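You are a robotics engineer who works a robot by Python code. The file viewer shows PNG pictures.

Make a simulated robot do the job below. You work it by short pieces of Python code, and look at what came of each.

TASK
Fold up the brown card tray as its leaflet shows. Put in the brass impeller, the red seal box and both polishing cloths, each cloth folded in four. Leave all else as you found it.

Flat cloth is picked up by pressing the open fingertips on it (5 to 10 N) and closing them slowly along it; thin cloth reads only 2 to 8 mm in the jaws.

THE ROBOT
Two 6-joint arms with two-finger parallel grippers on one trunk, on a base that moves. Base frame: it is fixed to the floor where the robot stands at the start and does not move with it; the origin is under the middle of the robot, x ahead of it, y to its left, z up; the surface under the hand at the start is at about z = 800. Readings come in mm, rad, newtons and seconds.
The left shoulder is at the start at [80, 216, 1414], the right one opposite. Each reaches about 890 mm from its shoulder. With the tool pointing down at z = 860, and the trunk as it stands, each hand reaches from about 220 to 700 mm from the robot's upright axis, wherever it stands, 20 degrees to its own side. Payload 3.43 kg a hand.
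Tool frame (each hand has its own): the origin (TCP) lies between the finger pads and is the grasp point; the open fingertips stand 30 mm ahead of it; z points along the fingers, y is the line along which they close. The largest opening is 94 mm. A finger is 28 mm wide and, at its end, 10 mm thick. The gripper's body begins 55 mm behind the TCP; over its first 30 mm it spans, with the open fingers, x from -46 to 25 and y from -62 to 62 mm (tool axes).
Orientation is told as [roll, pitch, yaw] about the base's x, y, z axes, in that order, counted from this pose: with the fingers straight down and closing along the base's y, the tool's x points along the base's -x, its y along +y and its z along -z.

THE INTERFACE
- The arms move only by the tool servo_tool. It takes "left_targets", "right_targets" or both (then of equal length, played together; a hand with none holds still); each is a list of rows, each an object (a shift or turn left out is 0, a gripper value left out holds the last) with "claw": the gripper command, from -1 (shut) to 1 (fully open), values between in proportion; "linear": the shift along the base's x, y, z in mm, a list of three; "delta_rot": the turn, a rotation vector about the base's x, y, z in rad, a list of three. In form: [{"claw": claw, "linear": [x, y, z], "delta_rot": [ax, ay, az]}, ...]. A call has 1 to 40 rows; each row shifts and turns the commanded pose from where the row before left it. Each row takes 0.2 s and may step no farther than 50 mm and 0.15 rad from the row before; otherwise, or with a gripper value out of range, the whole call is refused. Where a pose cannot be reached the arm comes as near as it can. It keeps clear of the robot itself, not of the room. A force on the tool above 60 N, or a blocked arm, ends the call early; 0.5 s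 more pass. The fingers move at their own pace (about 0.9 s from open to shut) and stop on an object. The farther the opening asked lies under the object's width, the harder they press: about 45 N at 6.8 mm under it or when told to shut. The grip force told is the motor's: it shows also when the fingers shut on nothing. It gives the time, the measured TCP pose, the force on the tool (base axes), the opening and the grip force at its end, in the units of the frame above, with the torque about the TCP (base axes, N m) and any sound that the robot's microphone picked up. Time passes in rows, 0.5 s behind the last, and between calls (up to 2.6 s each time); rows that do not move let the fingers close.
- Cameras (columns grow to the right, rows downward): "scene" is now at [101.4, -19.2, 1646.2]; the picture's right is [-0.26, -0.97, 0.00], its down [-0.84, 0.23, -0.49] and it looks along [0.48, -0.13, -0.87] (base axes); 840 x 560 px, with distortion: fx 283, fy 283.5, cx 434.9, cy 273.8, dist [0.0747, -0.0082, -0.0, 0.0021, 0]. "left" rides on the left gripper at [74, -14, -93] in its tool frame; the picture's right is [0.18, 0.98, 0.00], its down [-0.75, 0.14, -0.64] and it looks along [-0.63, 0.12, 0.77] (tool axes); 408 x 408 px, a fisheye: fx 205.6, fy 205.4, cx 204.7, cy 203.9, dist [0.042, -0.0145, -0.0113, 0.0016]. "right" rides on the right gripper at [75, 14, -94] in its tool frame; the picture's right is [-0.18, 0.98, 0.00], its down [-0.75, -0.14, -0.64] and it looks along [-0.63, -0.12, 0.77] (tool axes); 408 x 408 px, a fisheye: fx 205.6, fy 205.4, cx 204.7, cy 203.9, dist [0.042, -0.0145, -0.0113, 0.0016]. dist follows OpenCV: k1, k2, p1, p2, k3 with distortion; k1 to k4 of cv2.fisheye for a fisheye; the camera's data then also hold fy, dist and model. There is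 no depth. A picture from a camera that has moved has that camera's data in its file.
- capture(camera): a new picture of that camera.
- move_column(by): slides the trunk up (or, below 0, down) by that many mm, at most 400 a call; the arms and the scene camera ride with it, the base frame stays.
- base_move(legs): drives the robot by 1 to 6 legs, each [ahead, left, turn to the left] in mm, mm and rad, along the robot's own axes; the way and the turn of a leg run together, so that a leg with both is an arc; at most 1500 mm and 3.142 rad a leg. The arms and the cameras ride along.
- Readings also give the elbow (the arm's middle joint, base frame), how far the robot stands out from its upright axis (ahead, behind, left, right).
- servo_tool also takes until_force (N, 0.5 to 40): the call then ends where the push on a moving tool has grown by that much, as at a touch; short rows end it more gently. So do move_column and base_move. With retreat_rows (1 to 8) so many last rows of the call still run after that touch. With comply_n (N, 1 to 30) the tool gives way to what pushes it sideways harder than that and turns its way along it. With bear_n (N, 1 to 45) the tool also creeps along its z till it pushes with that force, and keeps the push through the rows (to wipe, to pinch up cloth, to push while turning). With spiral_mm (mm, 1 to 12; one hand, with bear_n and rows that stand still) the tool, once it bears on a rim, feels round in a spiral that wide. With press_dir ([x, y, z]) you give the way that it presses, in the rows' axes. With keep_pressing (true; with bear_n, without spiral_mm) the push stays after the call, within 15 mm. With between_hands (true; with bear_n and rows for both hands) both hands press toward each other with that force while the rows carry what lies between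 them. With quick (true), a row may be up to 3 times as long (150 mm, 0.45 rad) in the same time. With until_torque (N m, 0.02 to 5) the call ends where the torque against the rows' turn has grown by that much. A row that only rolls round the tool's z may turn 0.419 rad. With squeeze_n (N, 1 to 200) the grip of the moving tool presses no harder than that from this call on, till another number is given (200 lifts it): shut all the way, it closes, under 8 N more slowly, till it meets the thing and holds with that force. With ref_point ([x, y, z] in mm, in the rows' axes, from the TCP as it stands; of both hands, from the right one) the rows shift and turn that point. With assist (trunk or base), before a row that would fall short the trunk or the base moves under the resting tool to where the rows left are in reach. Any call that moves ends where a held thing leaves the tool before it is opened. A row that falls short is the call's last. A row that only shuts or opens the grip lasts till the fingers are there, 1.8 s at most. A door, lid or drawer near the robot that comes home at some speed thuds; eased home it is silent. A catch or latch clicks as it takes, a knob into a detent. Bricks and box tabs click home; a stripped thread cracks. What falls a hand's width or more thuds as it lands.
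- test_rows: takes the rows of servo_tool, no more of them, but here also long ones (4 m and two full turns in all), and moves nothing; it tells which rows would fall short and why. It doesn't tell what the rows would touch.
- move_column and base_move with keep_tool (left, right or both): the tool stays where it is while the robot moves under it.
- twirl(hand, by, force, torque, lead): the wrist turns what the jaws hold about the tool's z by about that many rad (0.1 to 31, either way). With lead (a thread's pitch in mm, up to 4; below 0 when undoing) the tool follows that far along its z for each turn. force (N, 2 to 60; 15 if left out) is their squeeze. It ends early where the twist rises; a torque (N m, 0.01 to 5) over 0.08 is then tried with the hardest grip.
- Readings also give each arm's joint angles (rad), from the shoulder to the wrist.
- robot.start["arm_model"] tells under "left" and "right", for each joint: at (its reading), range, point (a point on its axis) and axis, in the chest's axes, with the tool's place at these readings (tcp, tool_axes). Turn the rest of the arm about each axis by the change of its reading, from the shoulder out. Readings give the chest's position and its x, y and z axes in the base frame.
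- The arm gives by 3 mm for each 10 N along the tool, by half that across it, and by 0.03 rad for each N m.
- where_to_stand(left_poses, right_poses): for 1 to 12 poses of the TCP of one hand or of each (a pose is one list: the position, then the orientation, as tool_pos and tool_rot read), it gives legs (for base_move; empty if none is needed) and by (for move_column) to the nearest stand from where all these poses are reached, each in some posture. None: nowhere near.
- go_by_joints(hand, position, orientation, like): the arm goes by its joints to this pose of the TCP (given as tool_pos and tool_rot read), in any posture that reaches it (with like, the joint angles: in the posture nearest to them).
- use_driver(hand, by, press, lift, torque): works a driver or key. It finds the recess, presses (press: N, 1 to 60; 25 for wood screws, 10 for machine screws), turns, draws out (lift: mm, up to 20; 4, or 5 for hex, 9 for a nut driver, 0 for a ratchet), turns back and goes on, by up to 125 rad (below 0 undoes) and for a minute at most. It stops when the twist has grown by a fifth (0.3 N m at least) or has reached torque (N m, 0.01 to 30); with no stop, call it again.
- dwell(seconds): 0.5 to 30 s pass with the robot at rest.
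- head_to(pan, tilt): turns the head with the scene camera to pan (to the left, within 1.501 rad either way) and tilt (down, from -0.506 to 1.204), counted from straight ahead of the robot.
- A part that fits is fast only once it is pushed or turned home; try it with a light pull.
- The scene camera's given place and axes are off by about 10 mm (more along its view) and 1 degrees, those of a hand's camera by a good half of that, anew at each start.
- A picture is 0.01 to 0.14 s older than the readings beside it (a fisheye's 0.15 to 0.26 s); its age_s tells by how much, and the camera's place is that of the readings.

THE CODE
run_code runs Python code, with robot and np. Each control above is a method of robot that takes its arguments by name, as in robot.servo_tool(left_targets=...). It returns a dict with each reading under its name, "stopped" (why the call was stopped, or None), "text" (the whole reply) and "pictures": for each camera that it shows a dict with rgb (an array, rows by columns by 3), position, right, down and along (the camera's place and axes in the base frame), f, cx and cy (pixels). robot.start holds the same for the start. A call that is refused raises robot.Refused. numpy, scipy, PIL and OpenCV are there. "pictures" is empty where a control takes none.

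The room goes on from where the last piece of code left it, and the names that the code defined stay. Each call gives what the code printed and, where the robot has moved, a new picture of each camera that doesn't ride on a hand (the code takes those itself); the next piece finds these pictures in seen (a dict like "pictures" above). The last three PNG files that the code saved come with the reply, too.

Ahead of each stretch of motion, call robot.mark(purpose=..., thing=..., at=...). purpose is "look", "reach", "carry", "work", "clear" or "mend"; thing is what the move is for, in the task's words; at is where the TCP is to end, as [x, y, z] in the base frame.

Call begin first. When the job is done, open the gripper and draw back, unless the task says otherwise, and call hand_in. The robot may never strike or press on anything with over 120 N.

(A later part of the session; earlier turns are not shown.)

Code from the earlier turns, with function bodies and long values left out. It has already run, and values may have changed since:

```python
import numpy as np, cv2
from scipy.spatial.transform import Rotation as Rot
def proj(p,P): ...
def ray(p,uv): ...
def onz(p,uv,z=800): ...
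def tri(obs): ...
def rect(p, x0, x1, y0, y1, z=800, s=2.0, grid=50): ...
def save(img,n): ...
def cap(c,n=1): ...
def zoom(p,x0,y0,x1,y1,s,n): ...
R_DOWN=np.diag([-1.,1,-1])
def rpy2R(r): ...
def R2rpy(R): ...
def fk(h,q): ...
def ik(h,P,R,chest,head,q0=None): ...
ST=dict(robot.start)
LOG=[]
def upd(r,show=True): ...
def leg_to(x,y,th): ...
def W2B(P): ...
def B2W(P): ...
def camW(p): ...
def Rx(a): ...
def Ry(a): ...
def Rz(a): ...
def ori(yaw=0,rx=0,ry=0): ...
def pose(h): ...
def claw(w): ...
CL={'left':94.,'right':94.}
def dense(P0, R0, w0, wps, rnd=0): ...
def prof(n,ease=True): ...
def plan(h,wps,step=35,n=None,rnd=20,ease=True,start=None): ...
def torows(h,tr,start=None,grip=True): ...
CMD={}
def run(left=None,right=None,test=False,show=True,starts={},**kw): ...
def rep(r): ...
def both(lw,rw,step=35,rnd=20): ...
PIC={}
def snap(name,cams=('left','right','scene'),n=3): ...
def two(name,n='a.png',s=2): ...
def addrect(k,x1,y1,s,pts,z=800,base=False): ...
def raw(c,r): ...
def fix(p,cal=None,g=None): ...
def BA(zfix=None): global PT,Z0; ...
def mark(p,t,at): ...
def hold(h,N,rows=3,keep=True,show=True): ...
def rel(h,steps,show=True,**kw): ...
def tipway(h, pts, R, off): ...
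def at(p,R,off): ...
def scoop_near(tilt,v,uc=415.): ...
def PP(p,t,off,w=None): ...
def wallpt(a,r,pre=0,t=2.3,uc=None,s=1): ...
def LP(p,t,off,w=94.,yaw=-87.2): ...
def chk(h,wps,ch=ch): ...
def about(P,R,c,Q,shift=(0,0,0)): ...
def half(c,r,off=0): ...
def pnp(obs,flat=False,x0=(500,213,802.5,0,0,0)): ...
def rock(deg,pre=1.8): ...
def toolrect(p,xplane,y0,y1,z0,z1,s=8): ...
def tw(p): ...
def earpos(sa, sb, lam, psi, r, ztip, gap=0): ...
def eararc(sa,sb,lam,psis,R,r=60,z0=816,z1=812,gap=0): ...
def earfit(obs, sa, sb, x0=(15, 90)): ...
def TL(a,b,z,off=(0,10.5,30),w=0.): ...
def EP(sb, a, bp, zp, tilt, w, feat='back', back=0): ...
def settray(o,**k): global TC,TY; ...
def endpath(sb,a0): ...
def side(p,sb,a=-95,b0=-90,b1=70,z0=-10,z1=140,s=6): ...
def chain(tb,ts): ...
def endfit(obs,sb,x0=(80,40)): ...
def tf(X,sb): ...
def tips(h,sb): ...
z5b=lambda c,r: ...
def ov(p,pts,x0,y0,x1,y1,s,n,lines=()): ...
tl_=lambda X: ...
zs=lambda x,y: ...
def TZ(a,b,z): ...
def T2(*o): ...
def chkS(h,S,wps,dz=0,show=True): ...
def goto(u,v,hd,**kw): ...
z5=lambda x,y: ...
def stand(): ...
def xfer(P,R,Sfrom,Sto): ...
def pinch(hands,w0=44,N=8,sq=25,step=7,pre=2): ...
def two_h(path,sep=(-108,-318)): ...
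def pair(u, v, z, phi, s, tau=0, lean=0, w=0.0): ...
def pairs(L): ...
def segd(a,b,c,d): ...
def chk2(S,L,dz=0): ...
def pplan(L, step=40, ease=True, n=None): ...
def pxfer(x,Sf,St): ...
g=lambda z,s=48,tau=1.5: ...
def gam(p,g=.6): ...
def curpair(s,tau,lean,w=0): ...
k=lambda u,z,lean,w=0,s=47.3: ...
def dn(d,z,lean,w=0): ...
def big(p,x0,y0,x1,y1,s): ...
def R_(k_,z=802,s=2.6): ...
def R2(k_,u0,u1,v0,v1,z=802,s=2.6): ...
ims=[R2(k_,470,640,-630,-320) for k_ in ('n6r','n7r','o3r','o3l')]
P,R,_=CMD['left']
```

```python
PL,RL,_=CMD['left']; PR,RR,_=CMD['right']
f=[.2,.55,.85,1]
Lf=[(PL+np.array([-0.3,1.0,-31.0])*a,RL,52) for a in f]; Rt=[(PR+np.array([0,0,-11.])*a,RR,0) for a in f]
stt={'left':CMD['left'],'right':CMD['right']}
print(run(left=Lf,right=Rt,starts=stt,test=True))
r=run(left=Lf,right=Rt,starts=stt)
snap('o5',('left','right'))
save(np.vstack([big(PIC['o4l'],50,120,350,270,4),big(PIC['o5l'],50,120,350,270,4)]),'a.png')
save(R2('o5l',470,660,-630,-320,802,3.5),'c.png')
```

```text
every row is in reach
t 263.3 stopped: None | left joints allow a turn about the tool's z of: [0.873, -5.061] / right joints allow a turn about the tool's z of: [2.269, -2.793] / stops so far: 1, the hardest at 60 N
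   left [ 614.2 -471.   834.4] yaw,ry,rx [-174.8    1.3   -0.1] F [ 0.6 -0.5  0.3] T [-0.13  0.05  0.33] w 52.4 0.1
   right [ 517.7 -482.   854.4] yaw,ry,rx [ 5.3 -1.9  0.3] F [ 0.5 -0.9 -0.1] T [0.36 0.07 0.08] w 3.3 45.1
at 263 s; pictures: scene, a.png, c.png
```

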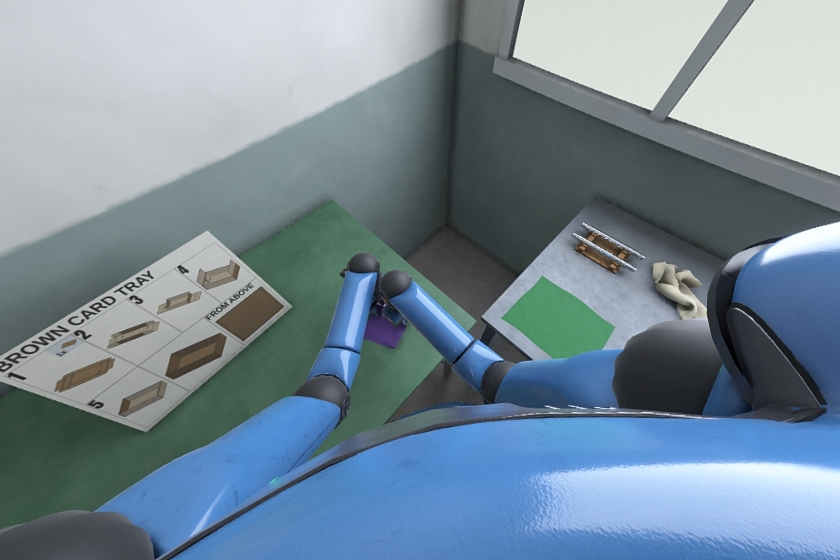

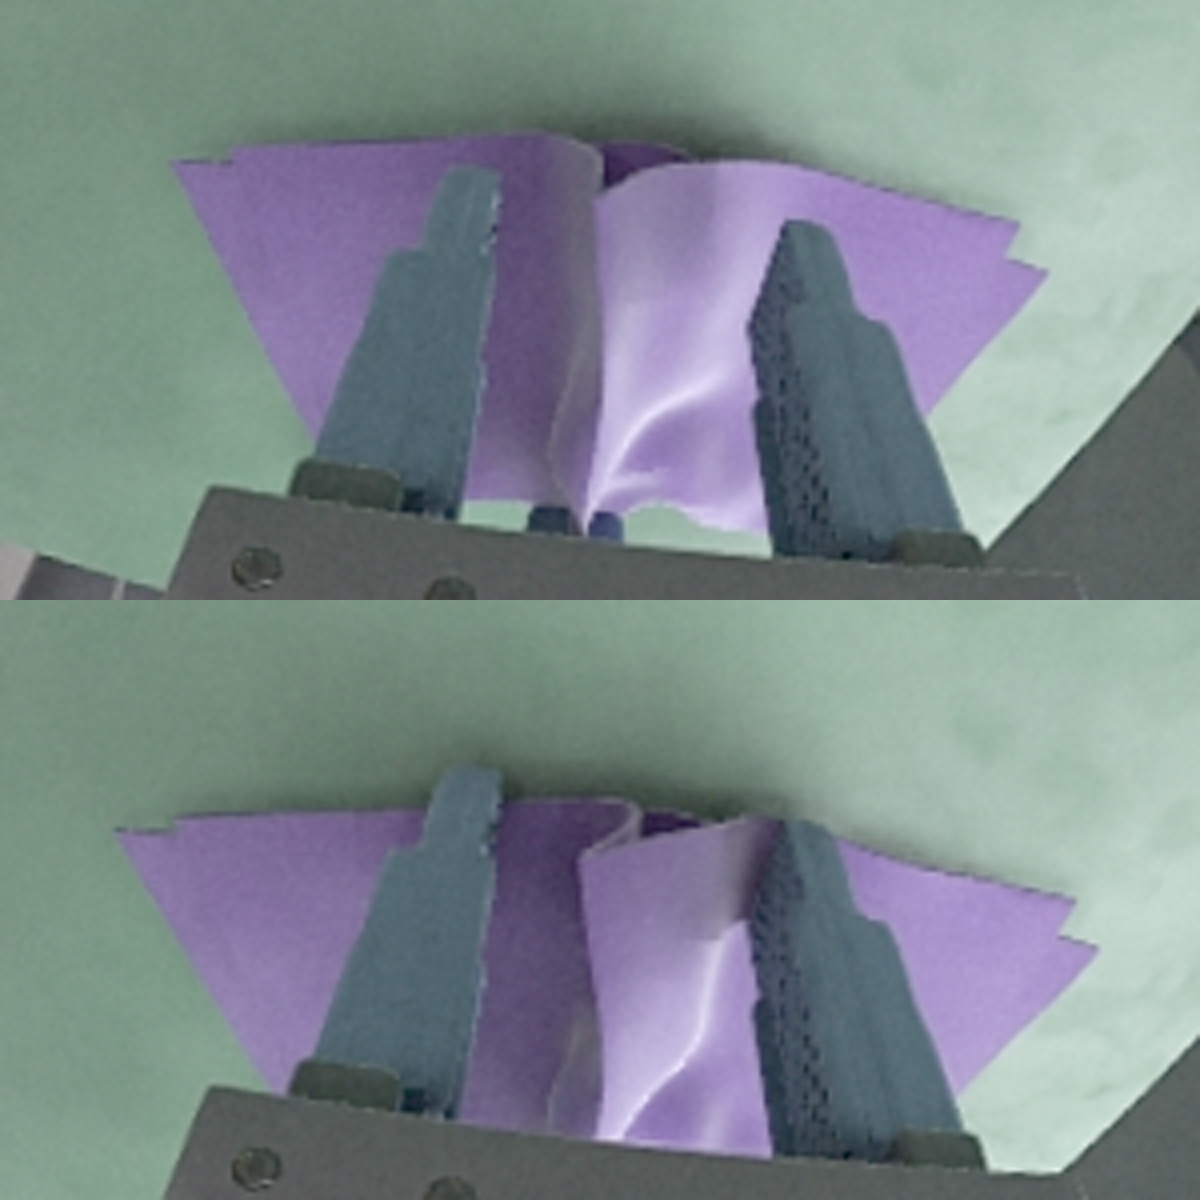

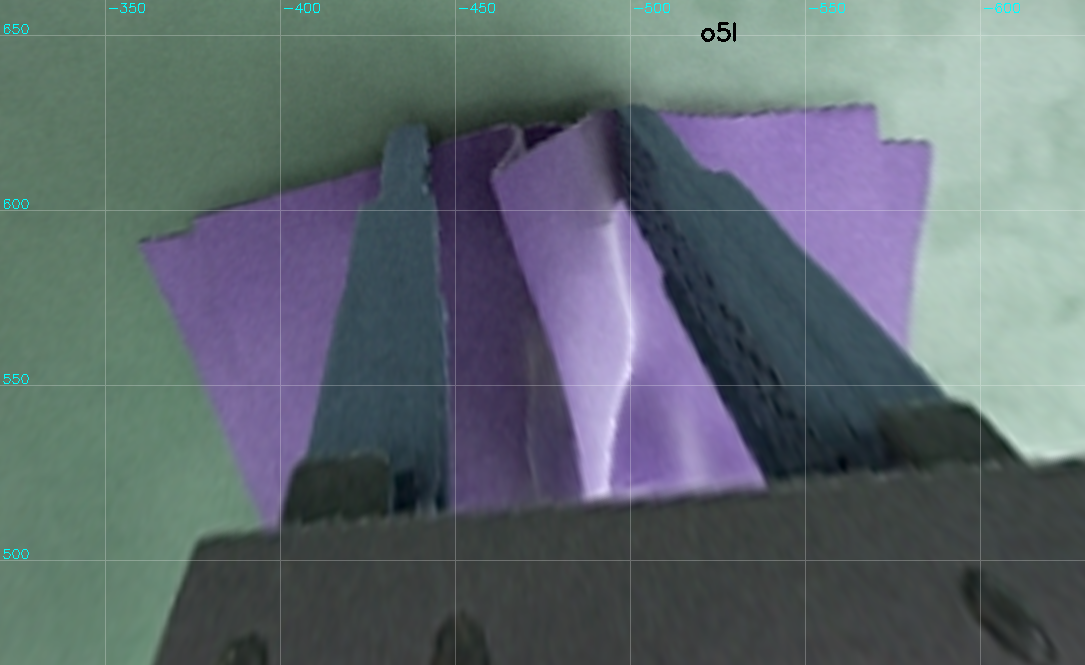

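```python
mark('mend','purple polishing cloth: pinch both layers',pose('left')[0]+[0,0,-1])
r=pinch(['left'],w0=52,N=9,sq=200,step=7,pre=2)
snap('o6',('left','right'))
save(np.vstack([big(PIC['o5l'],50,120,350,270,4),big(PIC['o6l'],50,120,350,270,4)]),'a.png')
save(np.vstack([R2('o6l',470,660,-630,-320,802,3.5),R2('o6r',470,660,-630,-320,802,3.5)]),'c.png')
```

```text
t 270.8 stopped: None | left_mean force: [0.62, -0.72, 8.7] / right_mean force: [-0.05, -2.46, -0.79] / left joints allow a turn about the tool's z of: [0.873, -5.061] / stops so far: 1, the hardest at 60 N
   left [ 615.3 -472.7  832.9] yaw,ry,rx [-174.9    1.2   -0.4] F [ 0.9 -0.9  9. ] T [-0.3  -0.09  0.39] w 7.2 7.3
   right [ 517.4 -481.8  854.4] yaw,ry,rx [ 5.3 -1.9  0.3] F [ 1.  -2.3 -0.9] T [0.65 0.03 0.08] w 3.3 45.0
at 271 s; pictures: scene, a.png, c.png
```

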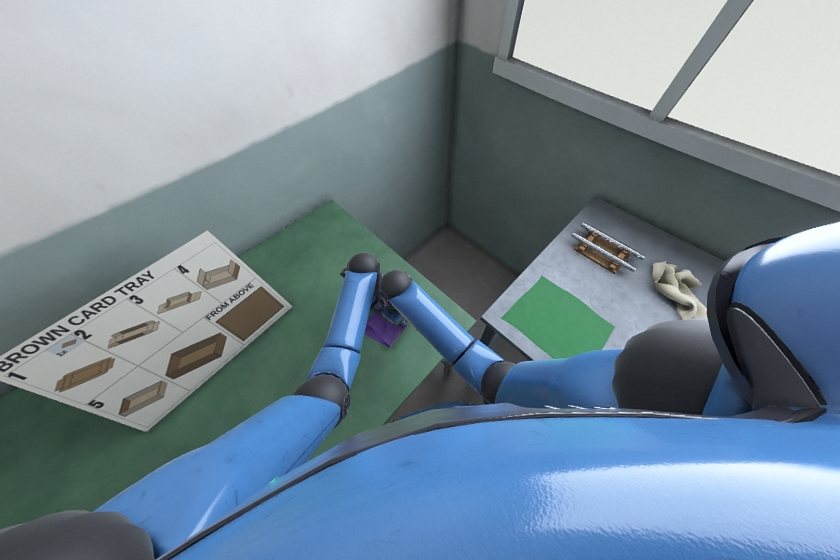

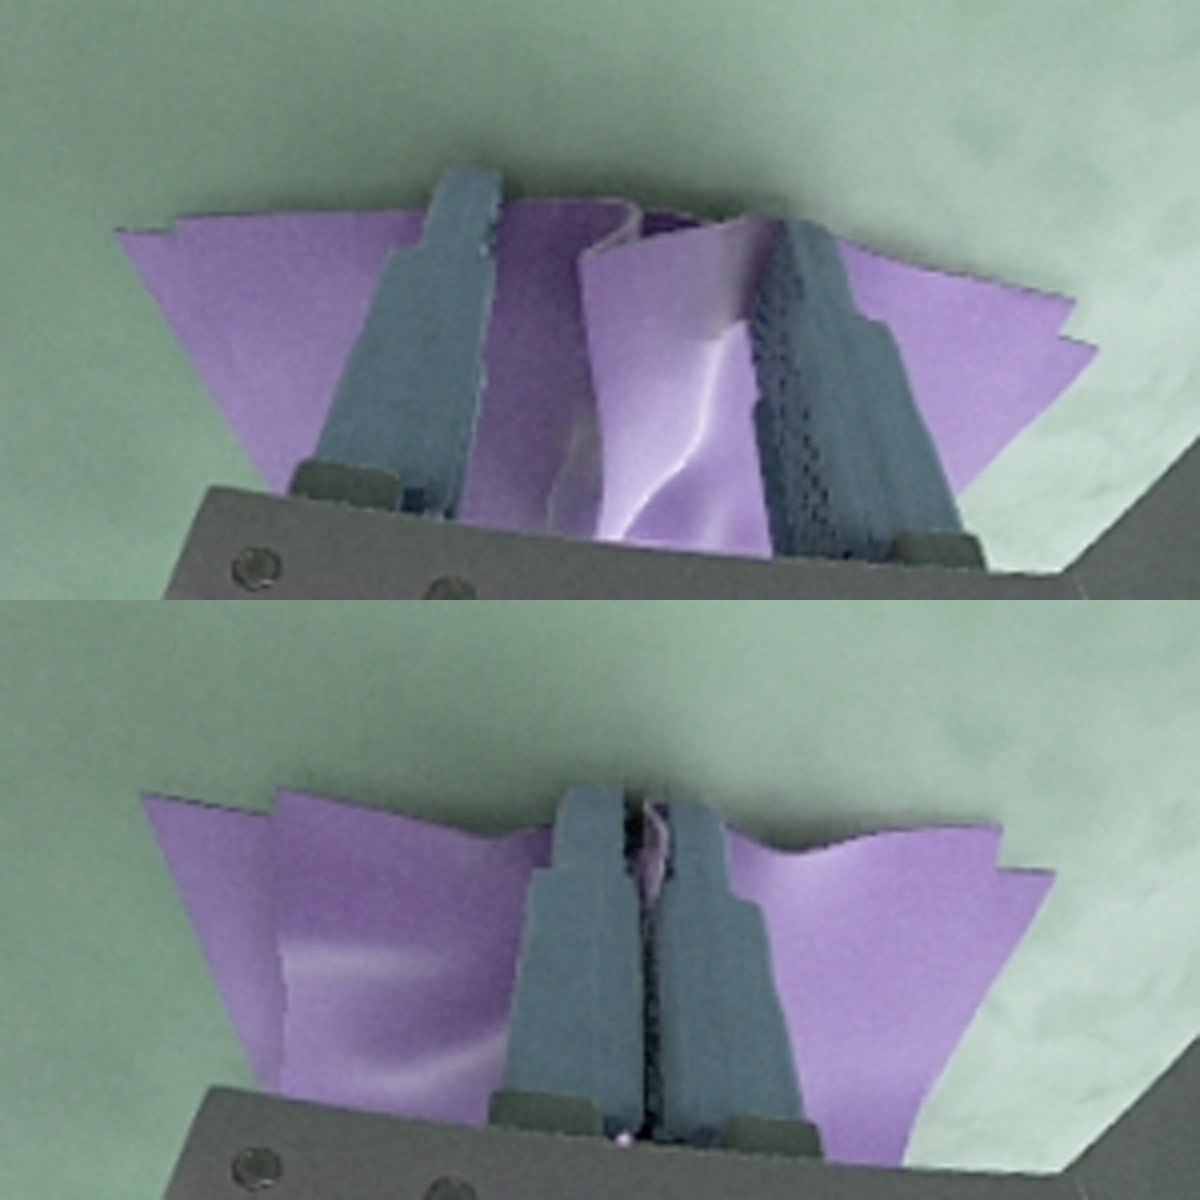

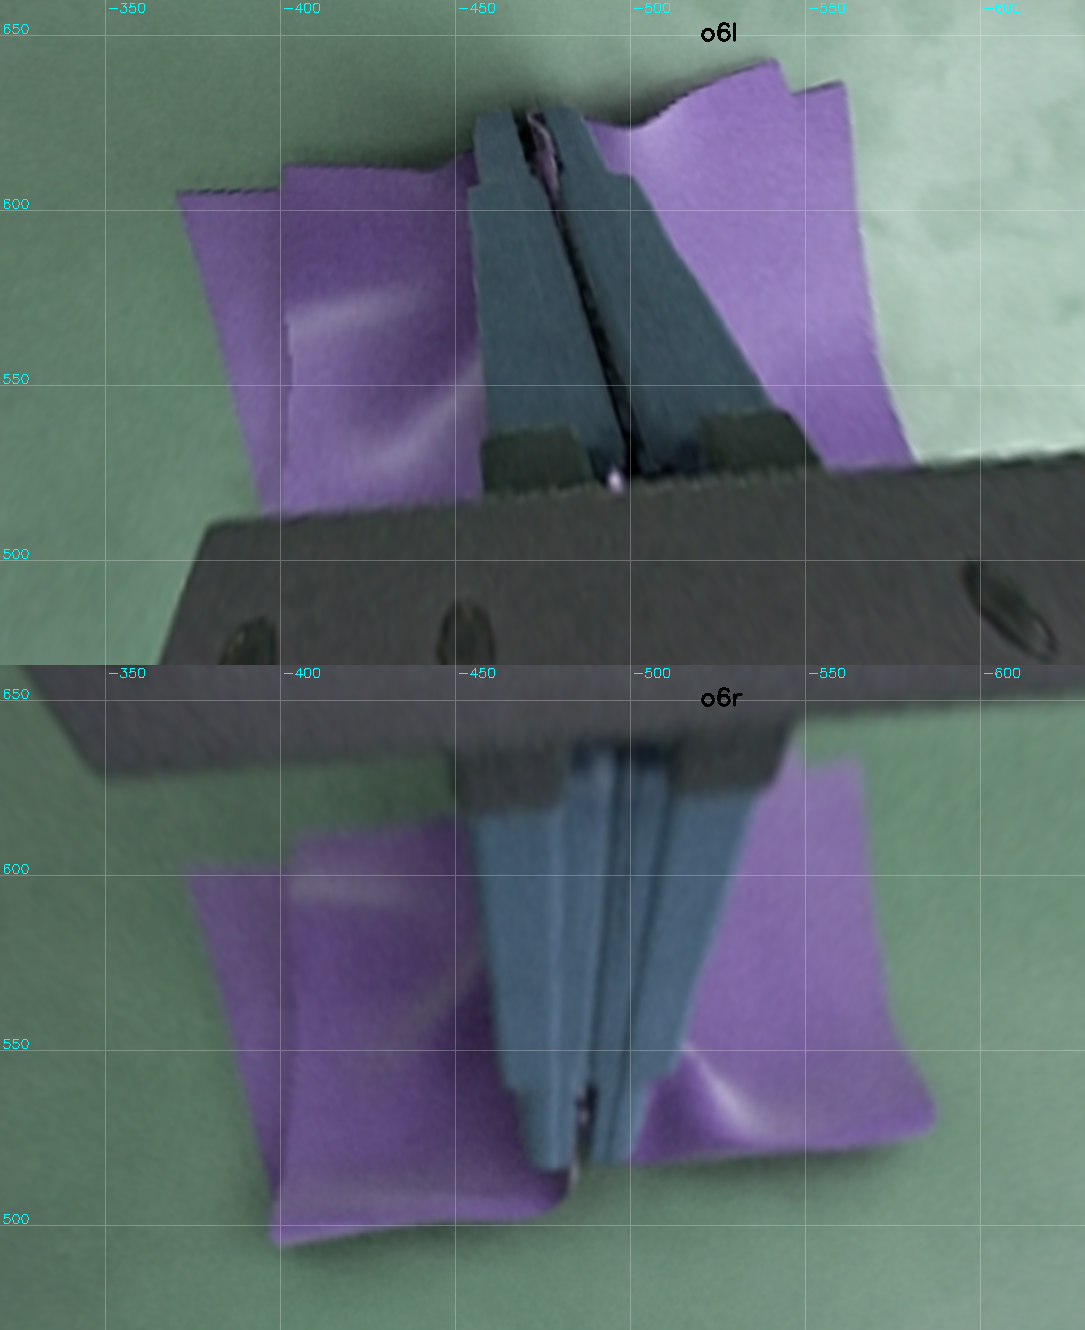

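```python
ims=[R2(k_,400,640,20,330,808,2.6) for k_ in ('m7l','m7r','n0l','n0r')]
save(np.vstack([np.hstack(ims[0:2]),np.hstack(ims[2:4])]),'a.png')
save(cv2.resize(np.hstack([gam(PIC['m7l'],.8),gam(PIC['m7r'],.8)]),None,fx=2.2,fy=2.2,interpolation=cv2.INTER_CUBIC),'b.png')
save(cv2.resize(np.hstack([gam(PIC['n0l'],.8),gam(PIC['n0r'],.8)]),None,fx=2.2,fy=2.2,interpolation=cv2.INTER_CUBIC),'c.png')
```

```text
at 271 s; pictures: a.png, b.png, c.png
```

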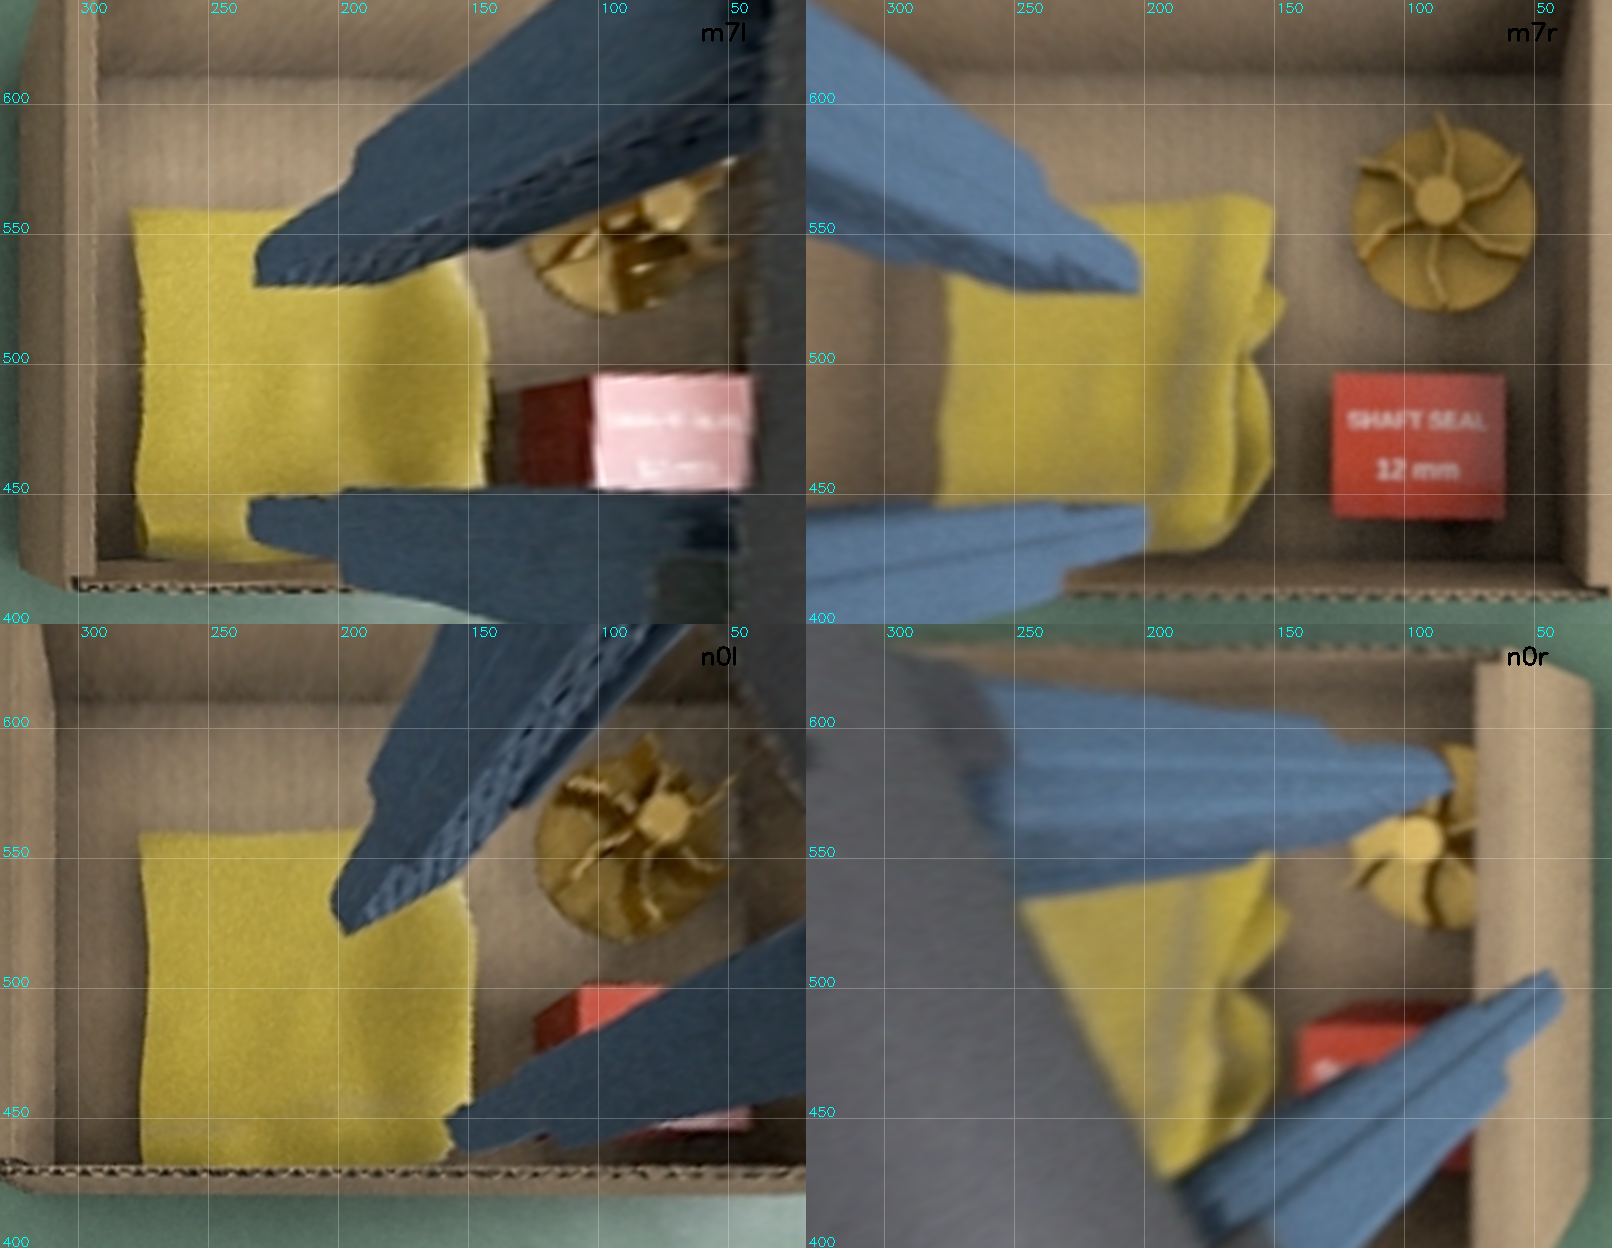

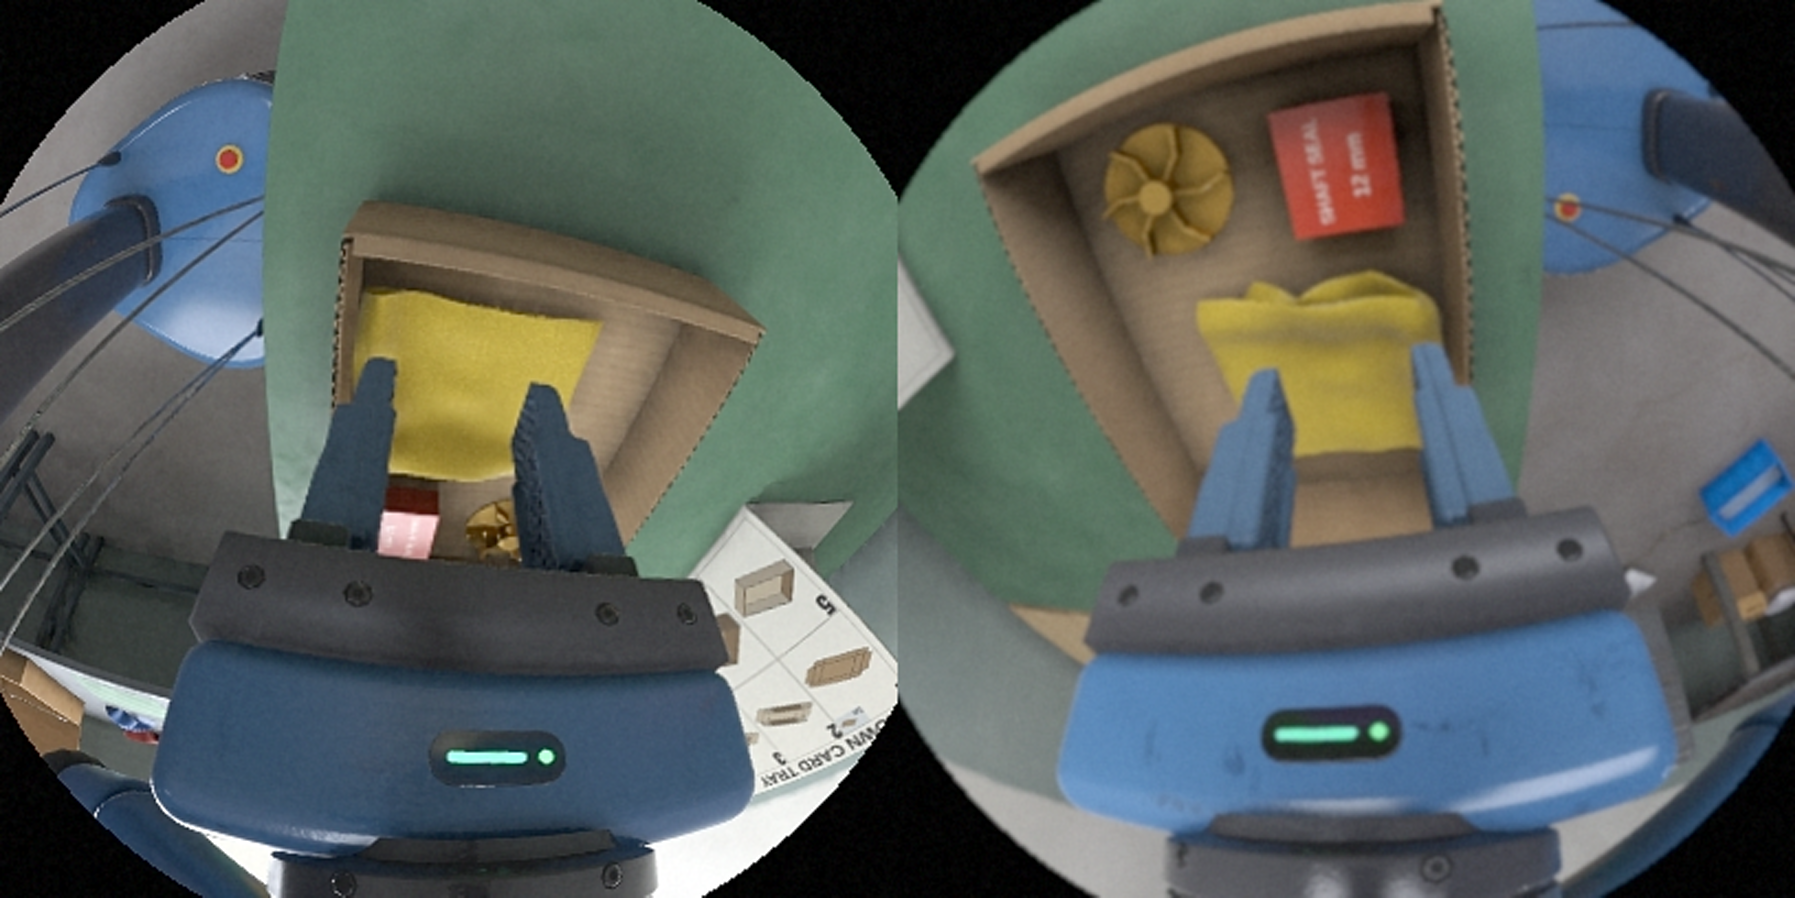

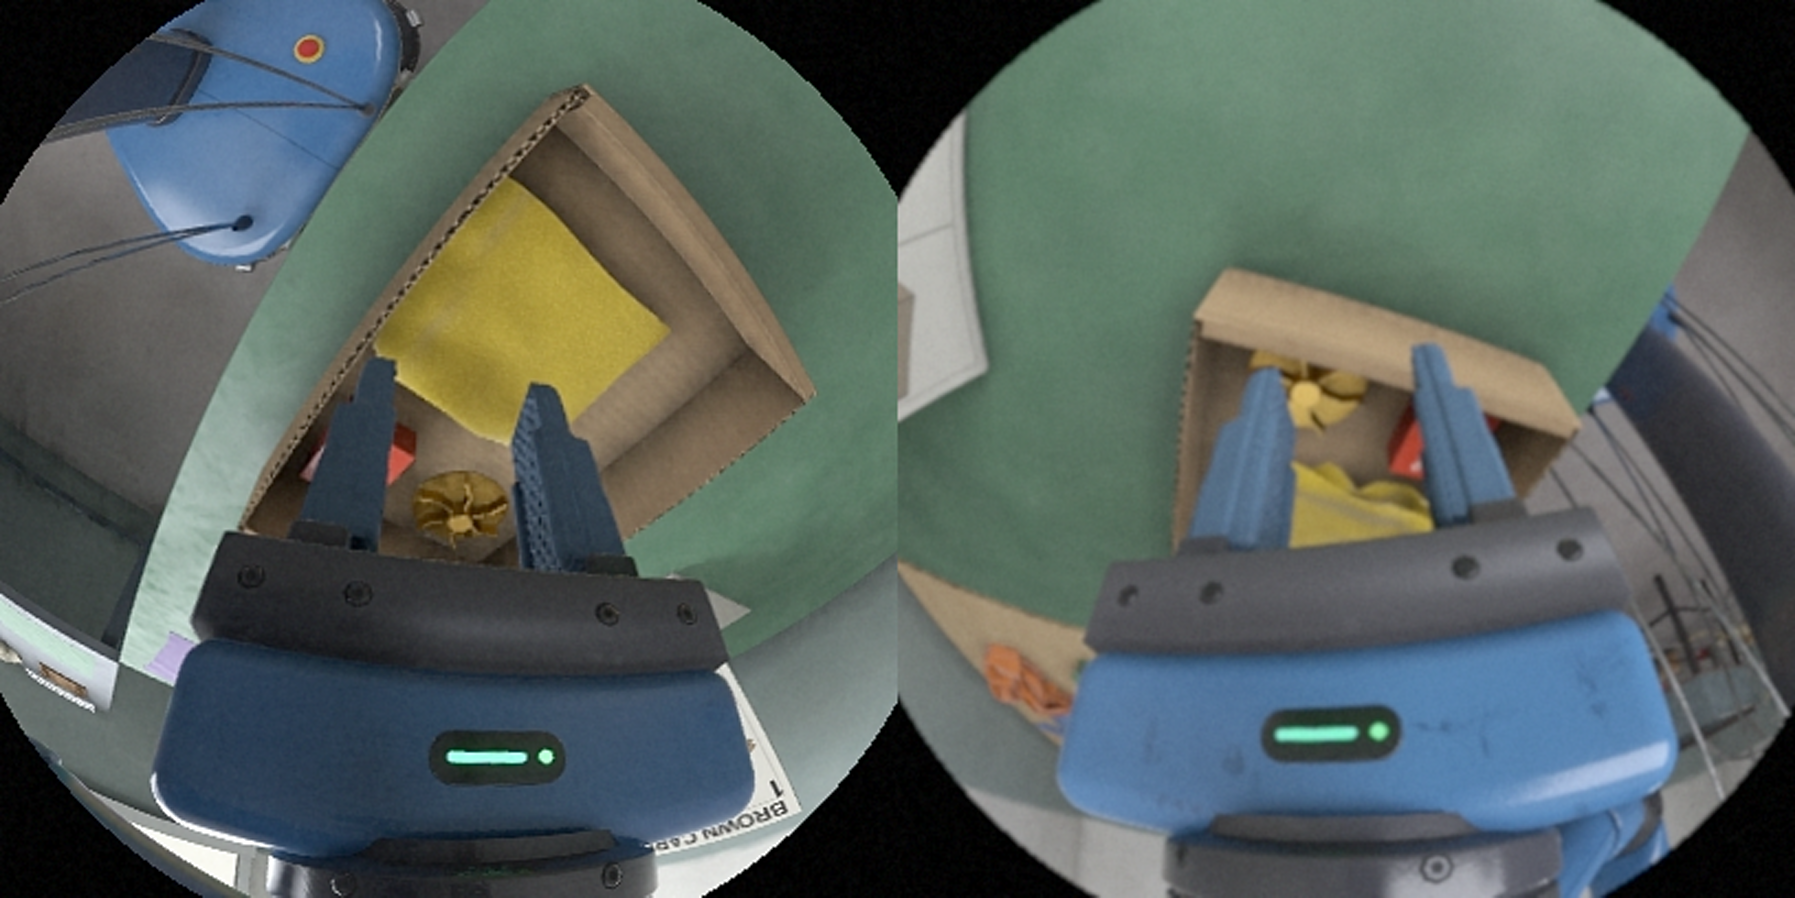

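```python
mark('mend','purple polishing cloth: smooth the layers even',pose('left')[0])
rows=[{'linear':[0,0,0],'claw':claw(w)} for w in (16,25,34,43,52,61,70)]
r=robot.servo_tool(left_targets=rows); upd(r,False); rep(r); CL['left']=70.
snap('o7',('left','right'))
save(np.vstack([big(PIC['o6l'],50,120,350,270,4),big(PIC['o7l'],50,120,350,270,4)]),'a.png')
save(np.vstack([R2('o7l',470,660,-630,-320,802,3.5),R2('o7r',470,660,-630,-320,802,3.5)]),'c.png')
```

```text
t 273.7 stopped: None | left_mean force: [0.2, 0.99, 1.32] / right_mean force: [-0.51, -2.41, -0.66] / left joints allow a turn about the tool's z of: [0.873, -5.061] / stops so far: 1, the hardest at 60 N
   left [ 615.6 -473.1  833.6] yaw,ry,rx [-174.9    1.3   -0.4] F [-0.3  0.5  1.3] T [-0.23 -0.39  0.29] w 69.8 0.0
   right [ 517.8 -482.   854.2] yaw,ry,rx [ 5.3 -1.9  0.3] F [ 0.5 -2.4 -0.7] T [ 0.73 -0.06  0.1 ] w 3.3 44.4
at 274 s; pictures: scene, a.png, c.png
```

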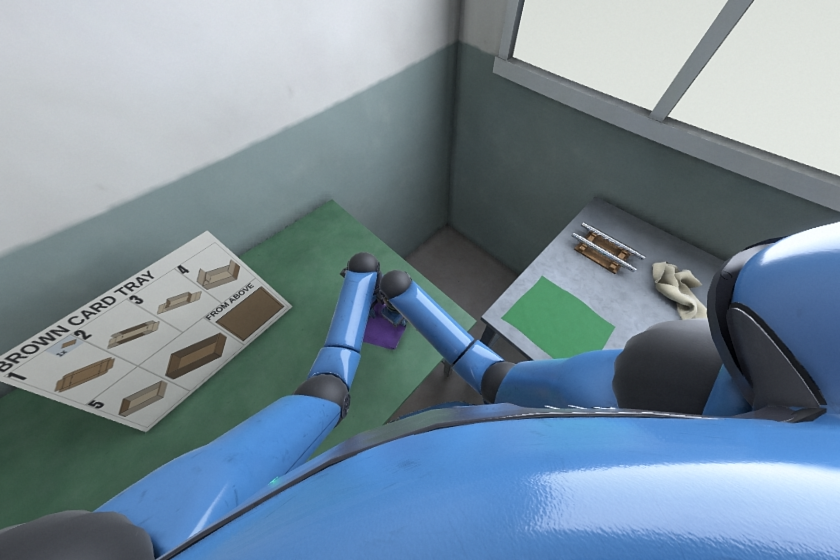

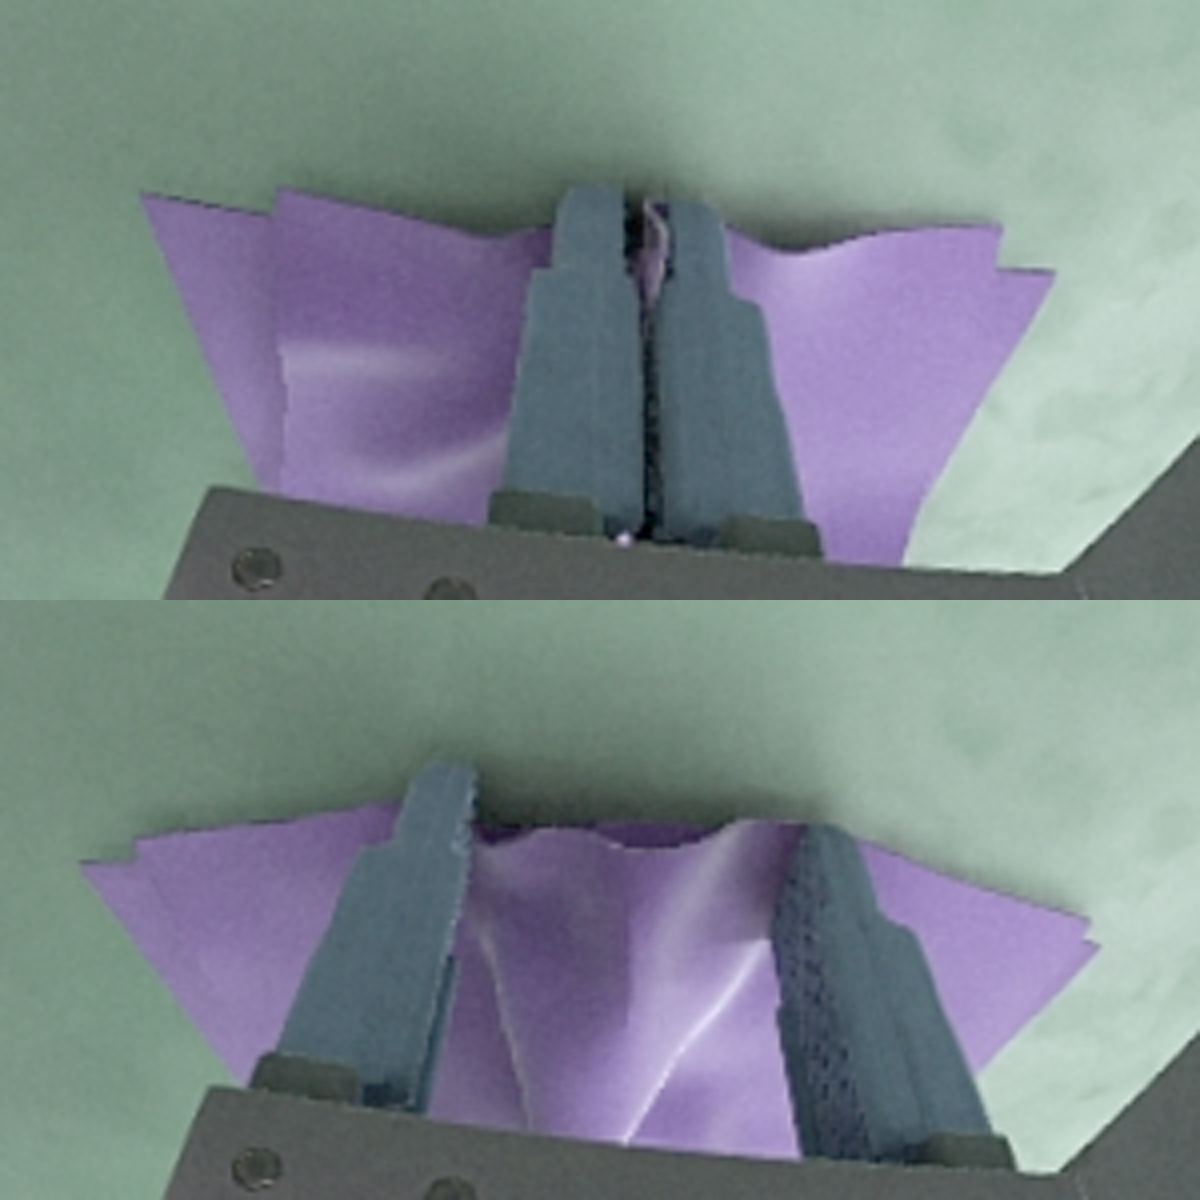

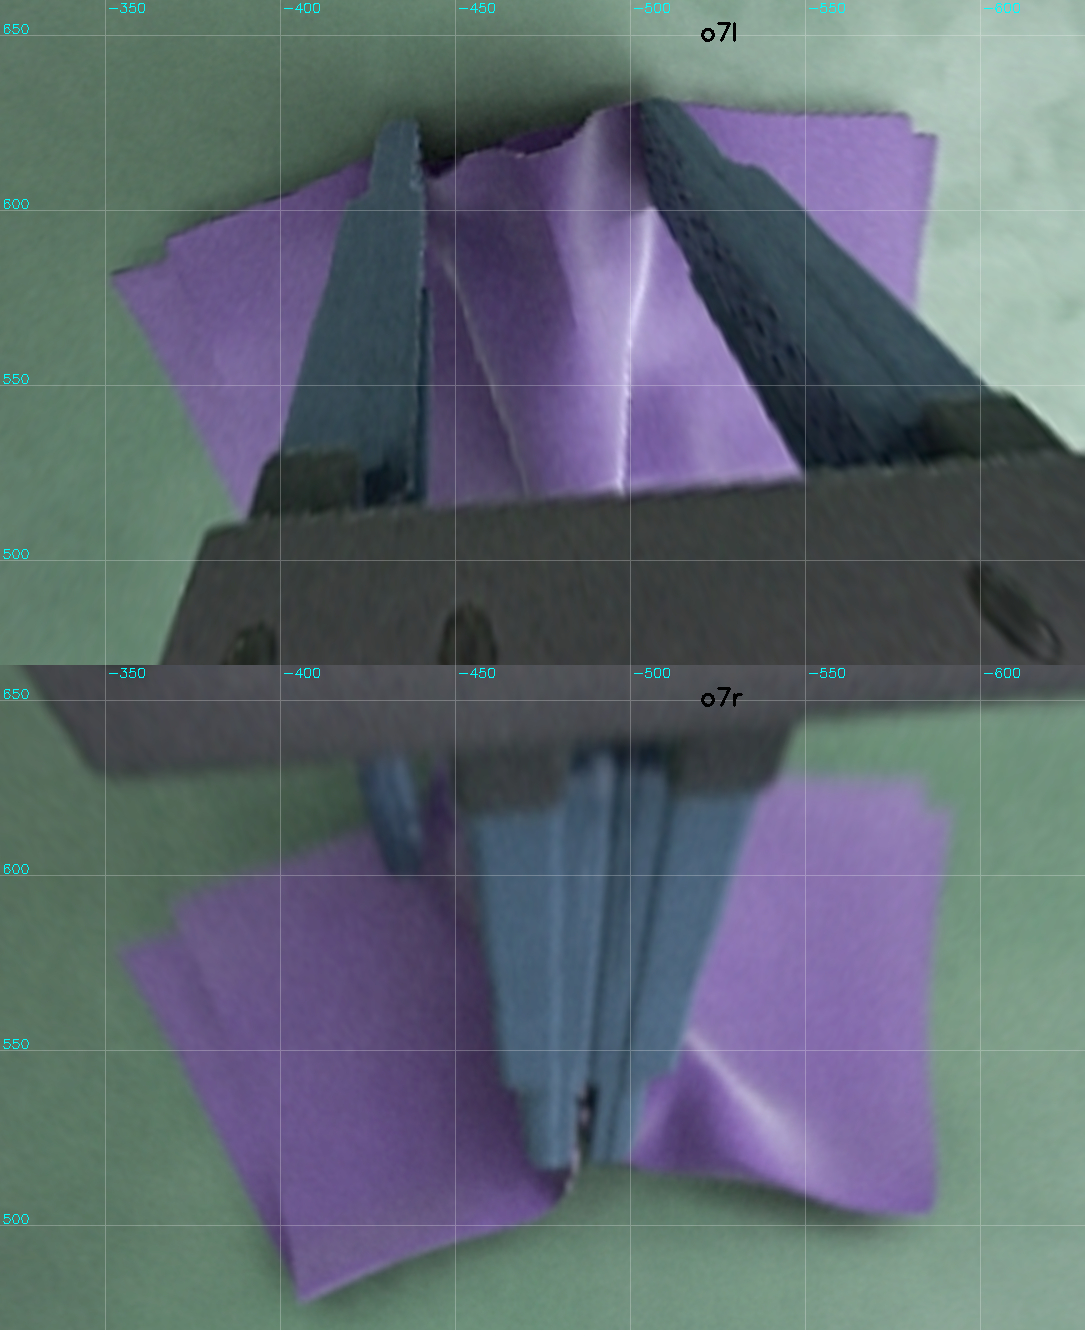

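```python
def one(h,tip,phi,tau,lean=0,w=0):
    sg=1 if h=='left' else -1
    R=Rz(phi-90)@Ry(-lean)@Rx(-sg*tau)@Rz(-sg*90)@R_DOWN
    return (np.array(tip,float)-R@[0,0,30],R,w)
tip=lambda h: pose(h)[0]+pose(h)[1]@[0,0,30]
tl,tr_=tip('left'),tip('right'); print(tl,tr_)
Lf=[one('left',(tl[0],tl[1],809),5.3,1.3,0,70),one('left',(613.5,-472.6,817),5.7,1.1,0,62),one('left',(610,-471.8,821),6.3,.9,0,52),one('left',(606.5,-471,820),7,.6,0,44),one('left',(604.5,-470.5,815),7.3,.5,0,44),one('left',(604.5,-470.5,809),7.3,.5,0,44),one('left',(604.5,-470.5,804.5),7.3,.5,0,44)]
Rt=[one('right',(tr_[0],tr_[1],tr_[2]-4*a),5.3+2*a,1.9+7.6*a) for a in (.15,.45,.75,.95,1,1,1)]
stt={'left':(pose('left')[0]+[0,0,-.4],pose('left')[1],70),'right':CMD['right']}
print(run(left=Lf,right=Rt,starts=stt,test=True))
S=stand(); ch=np.array([S[0],S[1],1414])+Rz(S[2])@[-1,4,0]; seg={}
for h,x in (('left',Lf[-1]),('right',Rt[-1])):
    q,e=ik(h,x[0],x[1],ch,np.radians(S[2]),ST[h+'_joint angles']); pts=ch+fk(h,q)[2]@Rz(S[2]).T; seg[h]=[(pts[3],pts[5]),(pts[5],x[0]-x[1]@[0,0,90])]; print(h,np.round(q,2),e)
print(min(segd(*a,*b) for a in seg['left'] for b in seg['right']))
```

```text
[ 614.92 -473.34  803.61] [ 518.78 -481.86  824.22]
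every row is in reach
left [-0.38  0.3   0.    1.26  0.01 -1.57 -2.09] 3.154889837128528e-10
right [-0.51  0.05  0.    1.63  0.03 -1.52 -0.17] 2.5051907322950684e-13
107.44196692377315
at 274 s; pictures: scene
```

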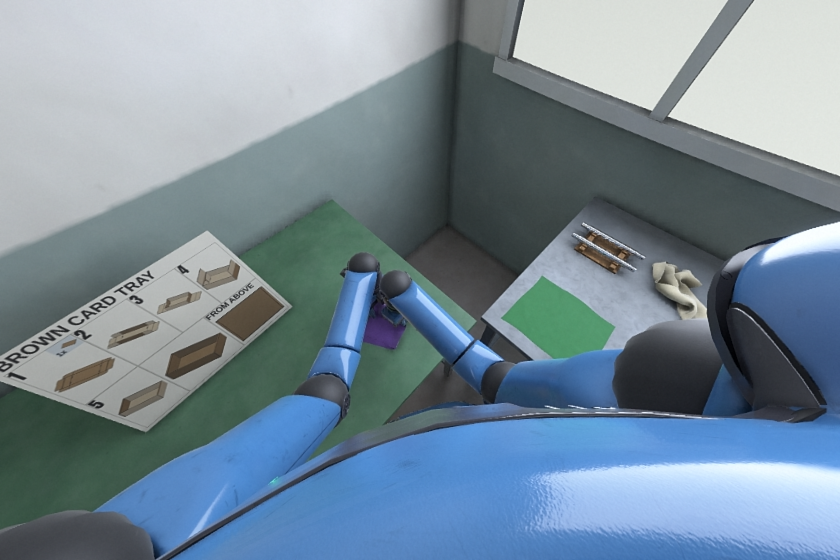

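```python
mark('mend','purple polishing cloth: set the pads on both layers',Lf[-1][0])
r=run(left=Lf,right=Rt,starts=stt)
snap('o8',('left','right'))
save(np.vstack([big(PIC['o7l'],50,120,350,270,4),big(PIC['o8l'],50,120,350,270,4)]),'a.png')
save(np.vstack([R2('o8l',470,660,-630,-320,802,3.5),R2('o8r',470,660,-630,-320,802,3.5)]),'c.png')
```

```text
t 275.4 stopped: None | left joints allow a turn about the tool's z of: [0.873, -5.061] / right joints allow a turn about the tool's z of: [2.269, -2.793] / stops so far: 1, the hardest at 60 N
   left [ 603.9 -468.3  833.1] yaw,ry,rx [-172.5    0.7    0. ] F [-0.6 -0.2  7. ] T [-0.04 -0.41  0.19] w 43.7 0.1
   right [ 513.1 -482.   849.4] yaw,ry,rx [ 7.5 -9.3  1.2] F [ 1.8 -0.8 -1.2] T [0.26 0.23 0.05] w 3.3 44.5
at 275 s; pictures: scene, a.png, c.png
```

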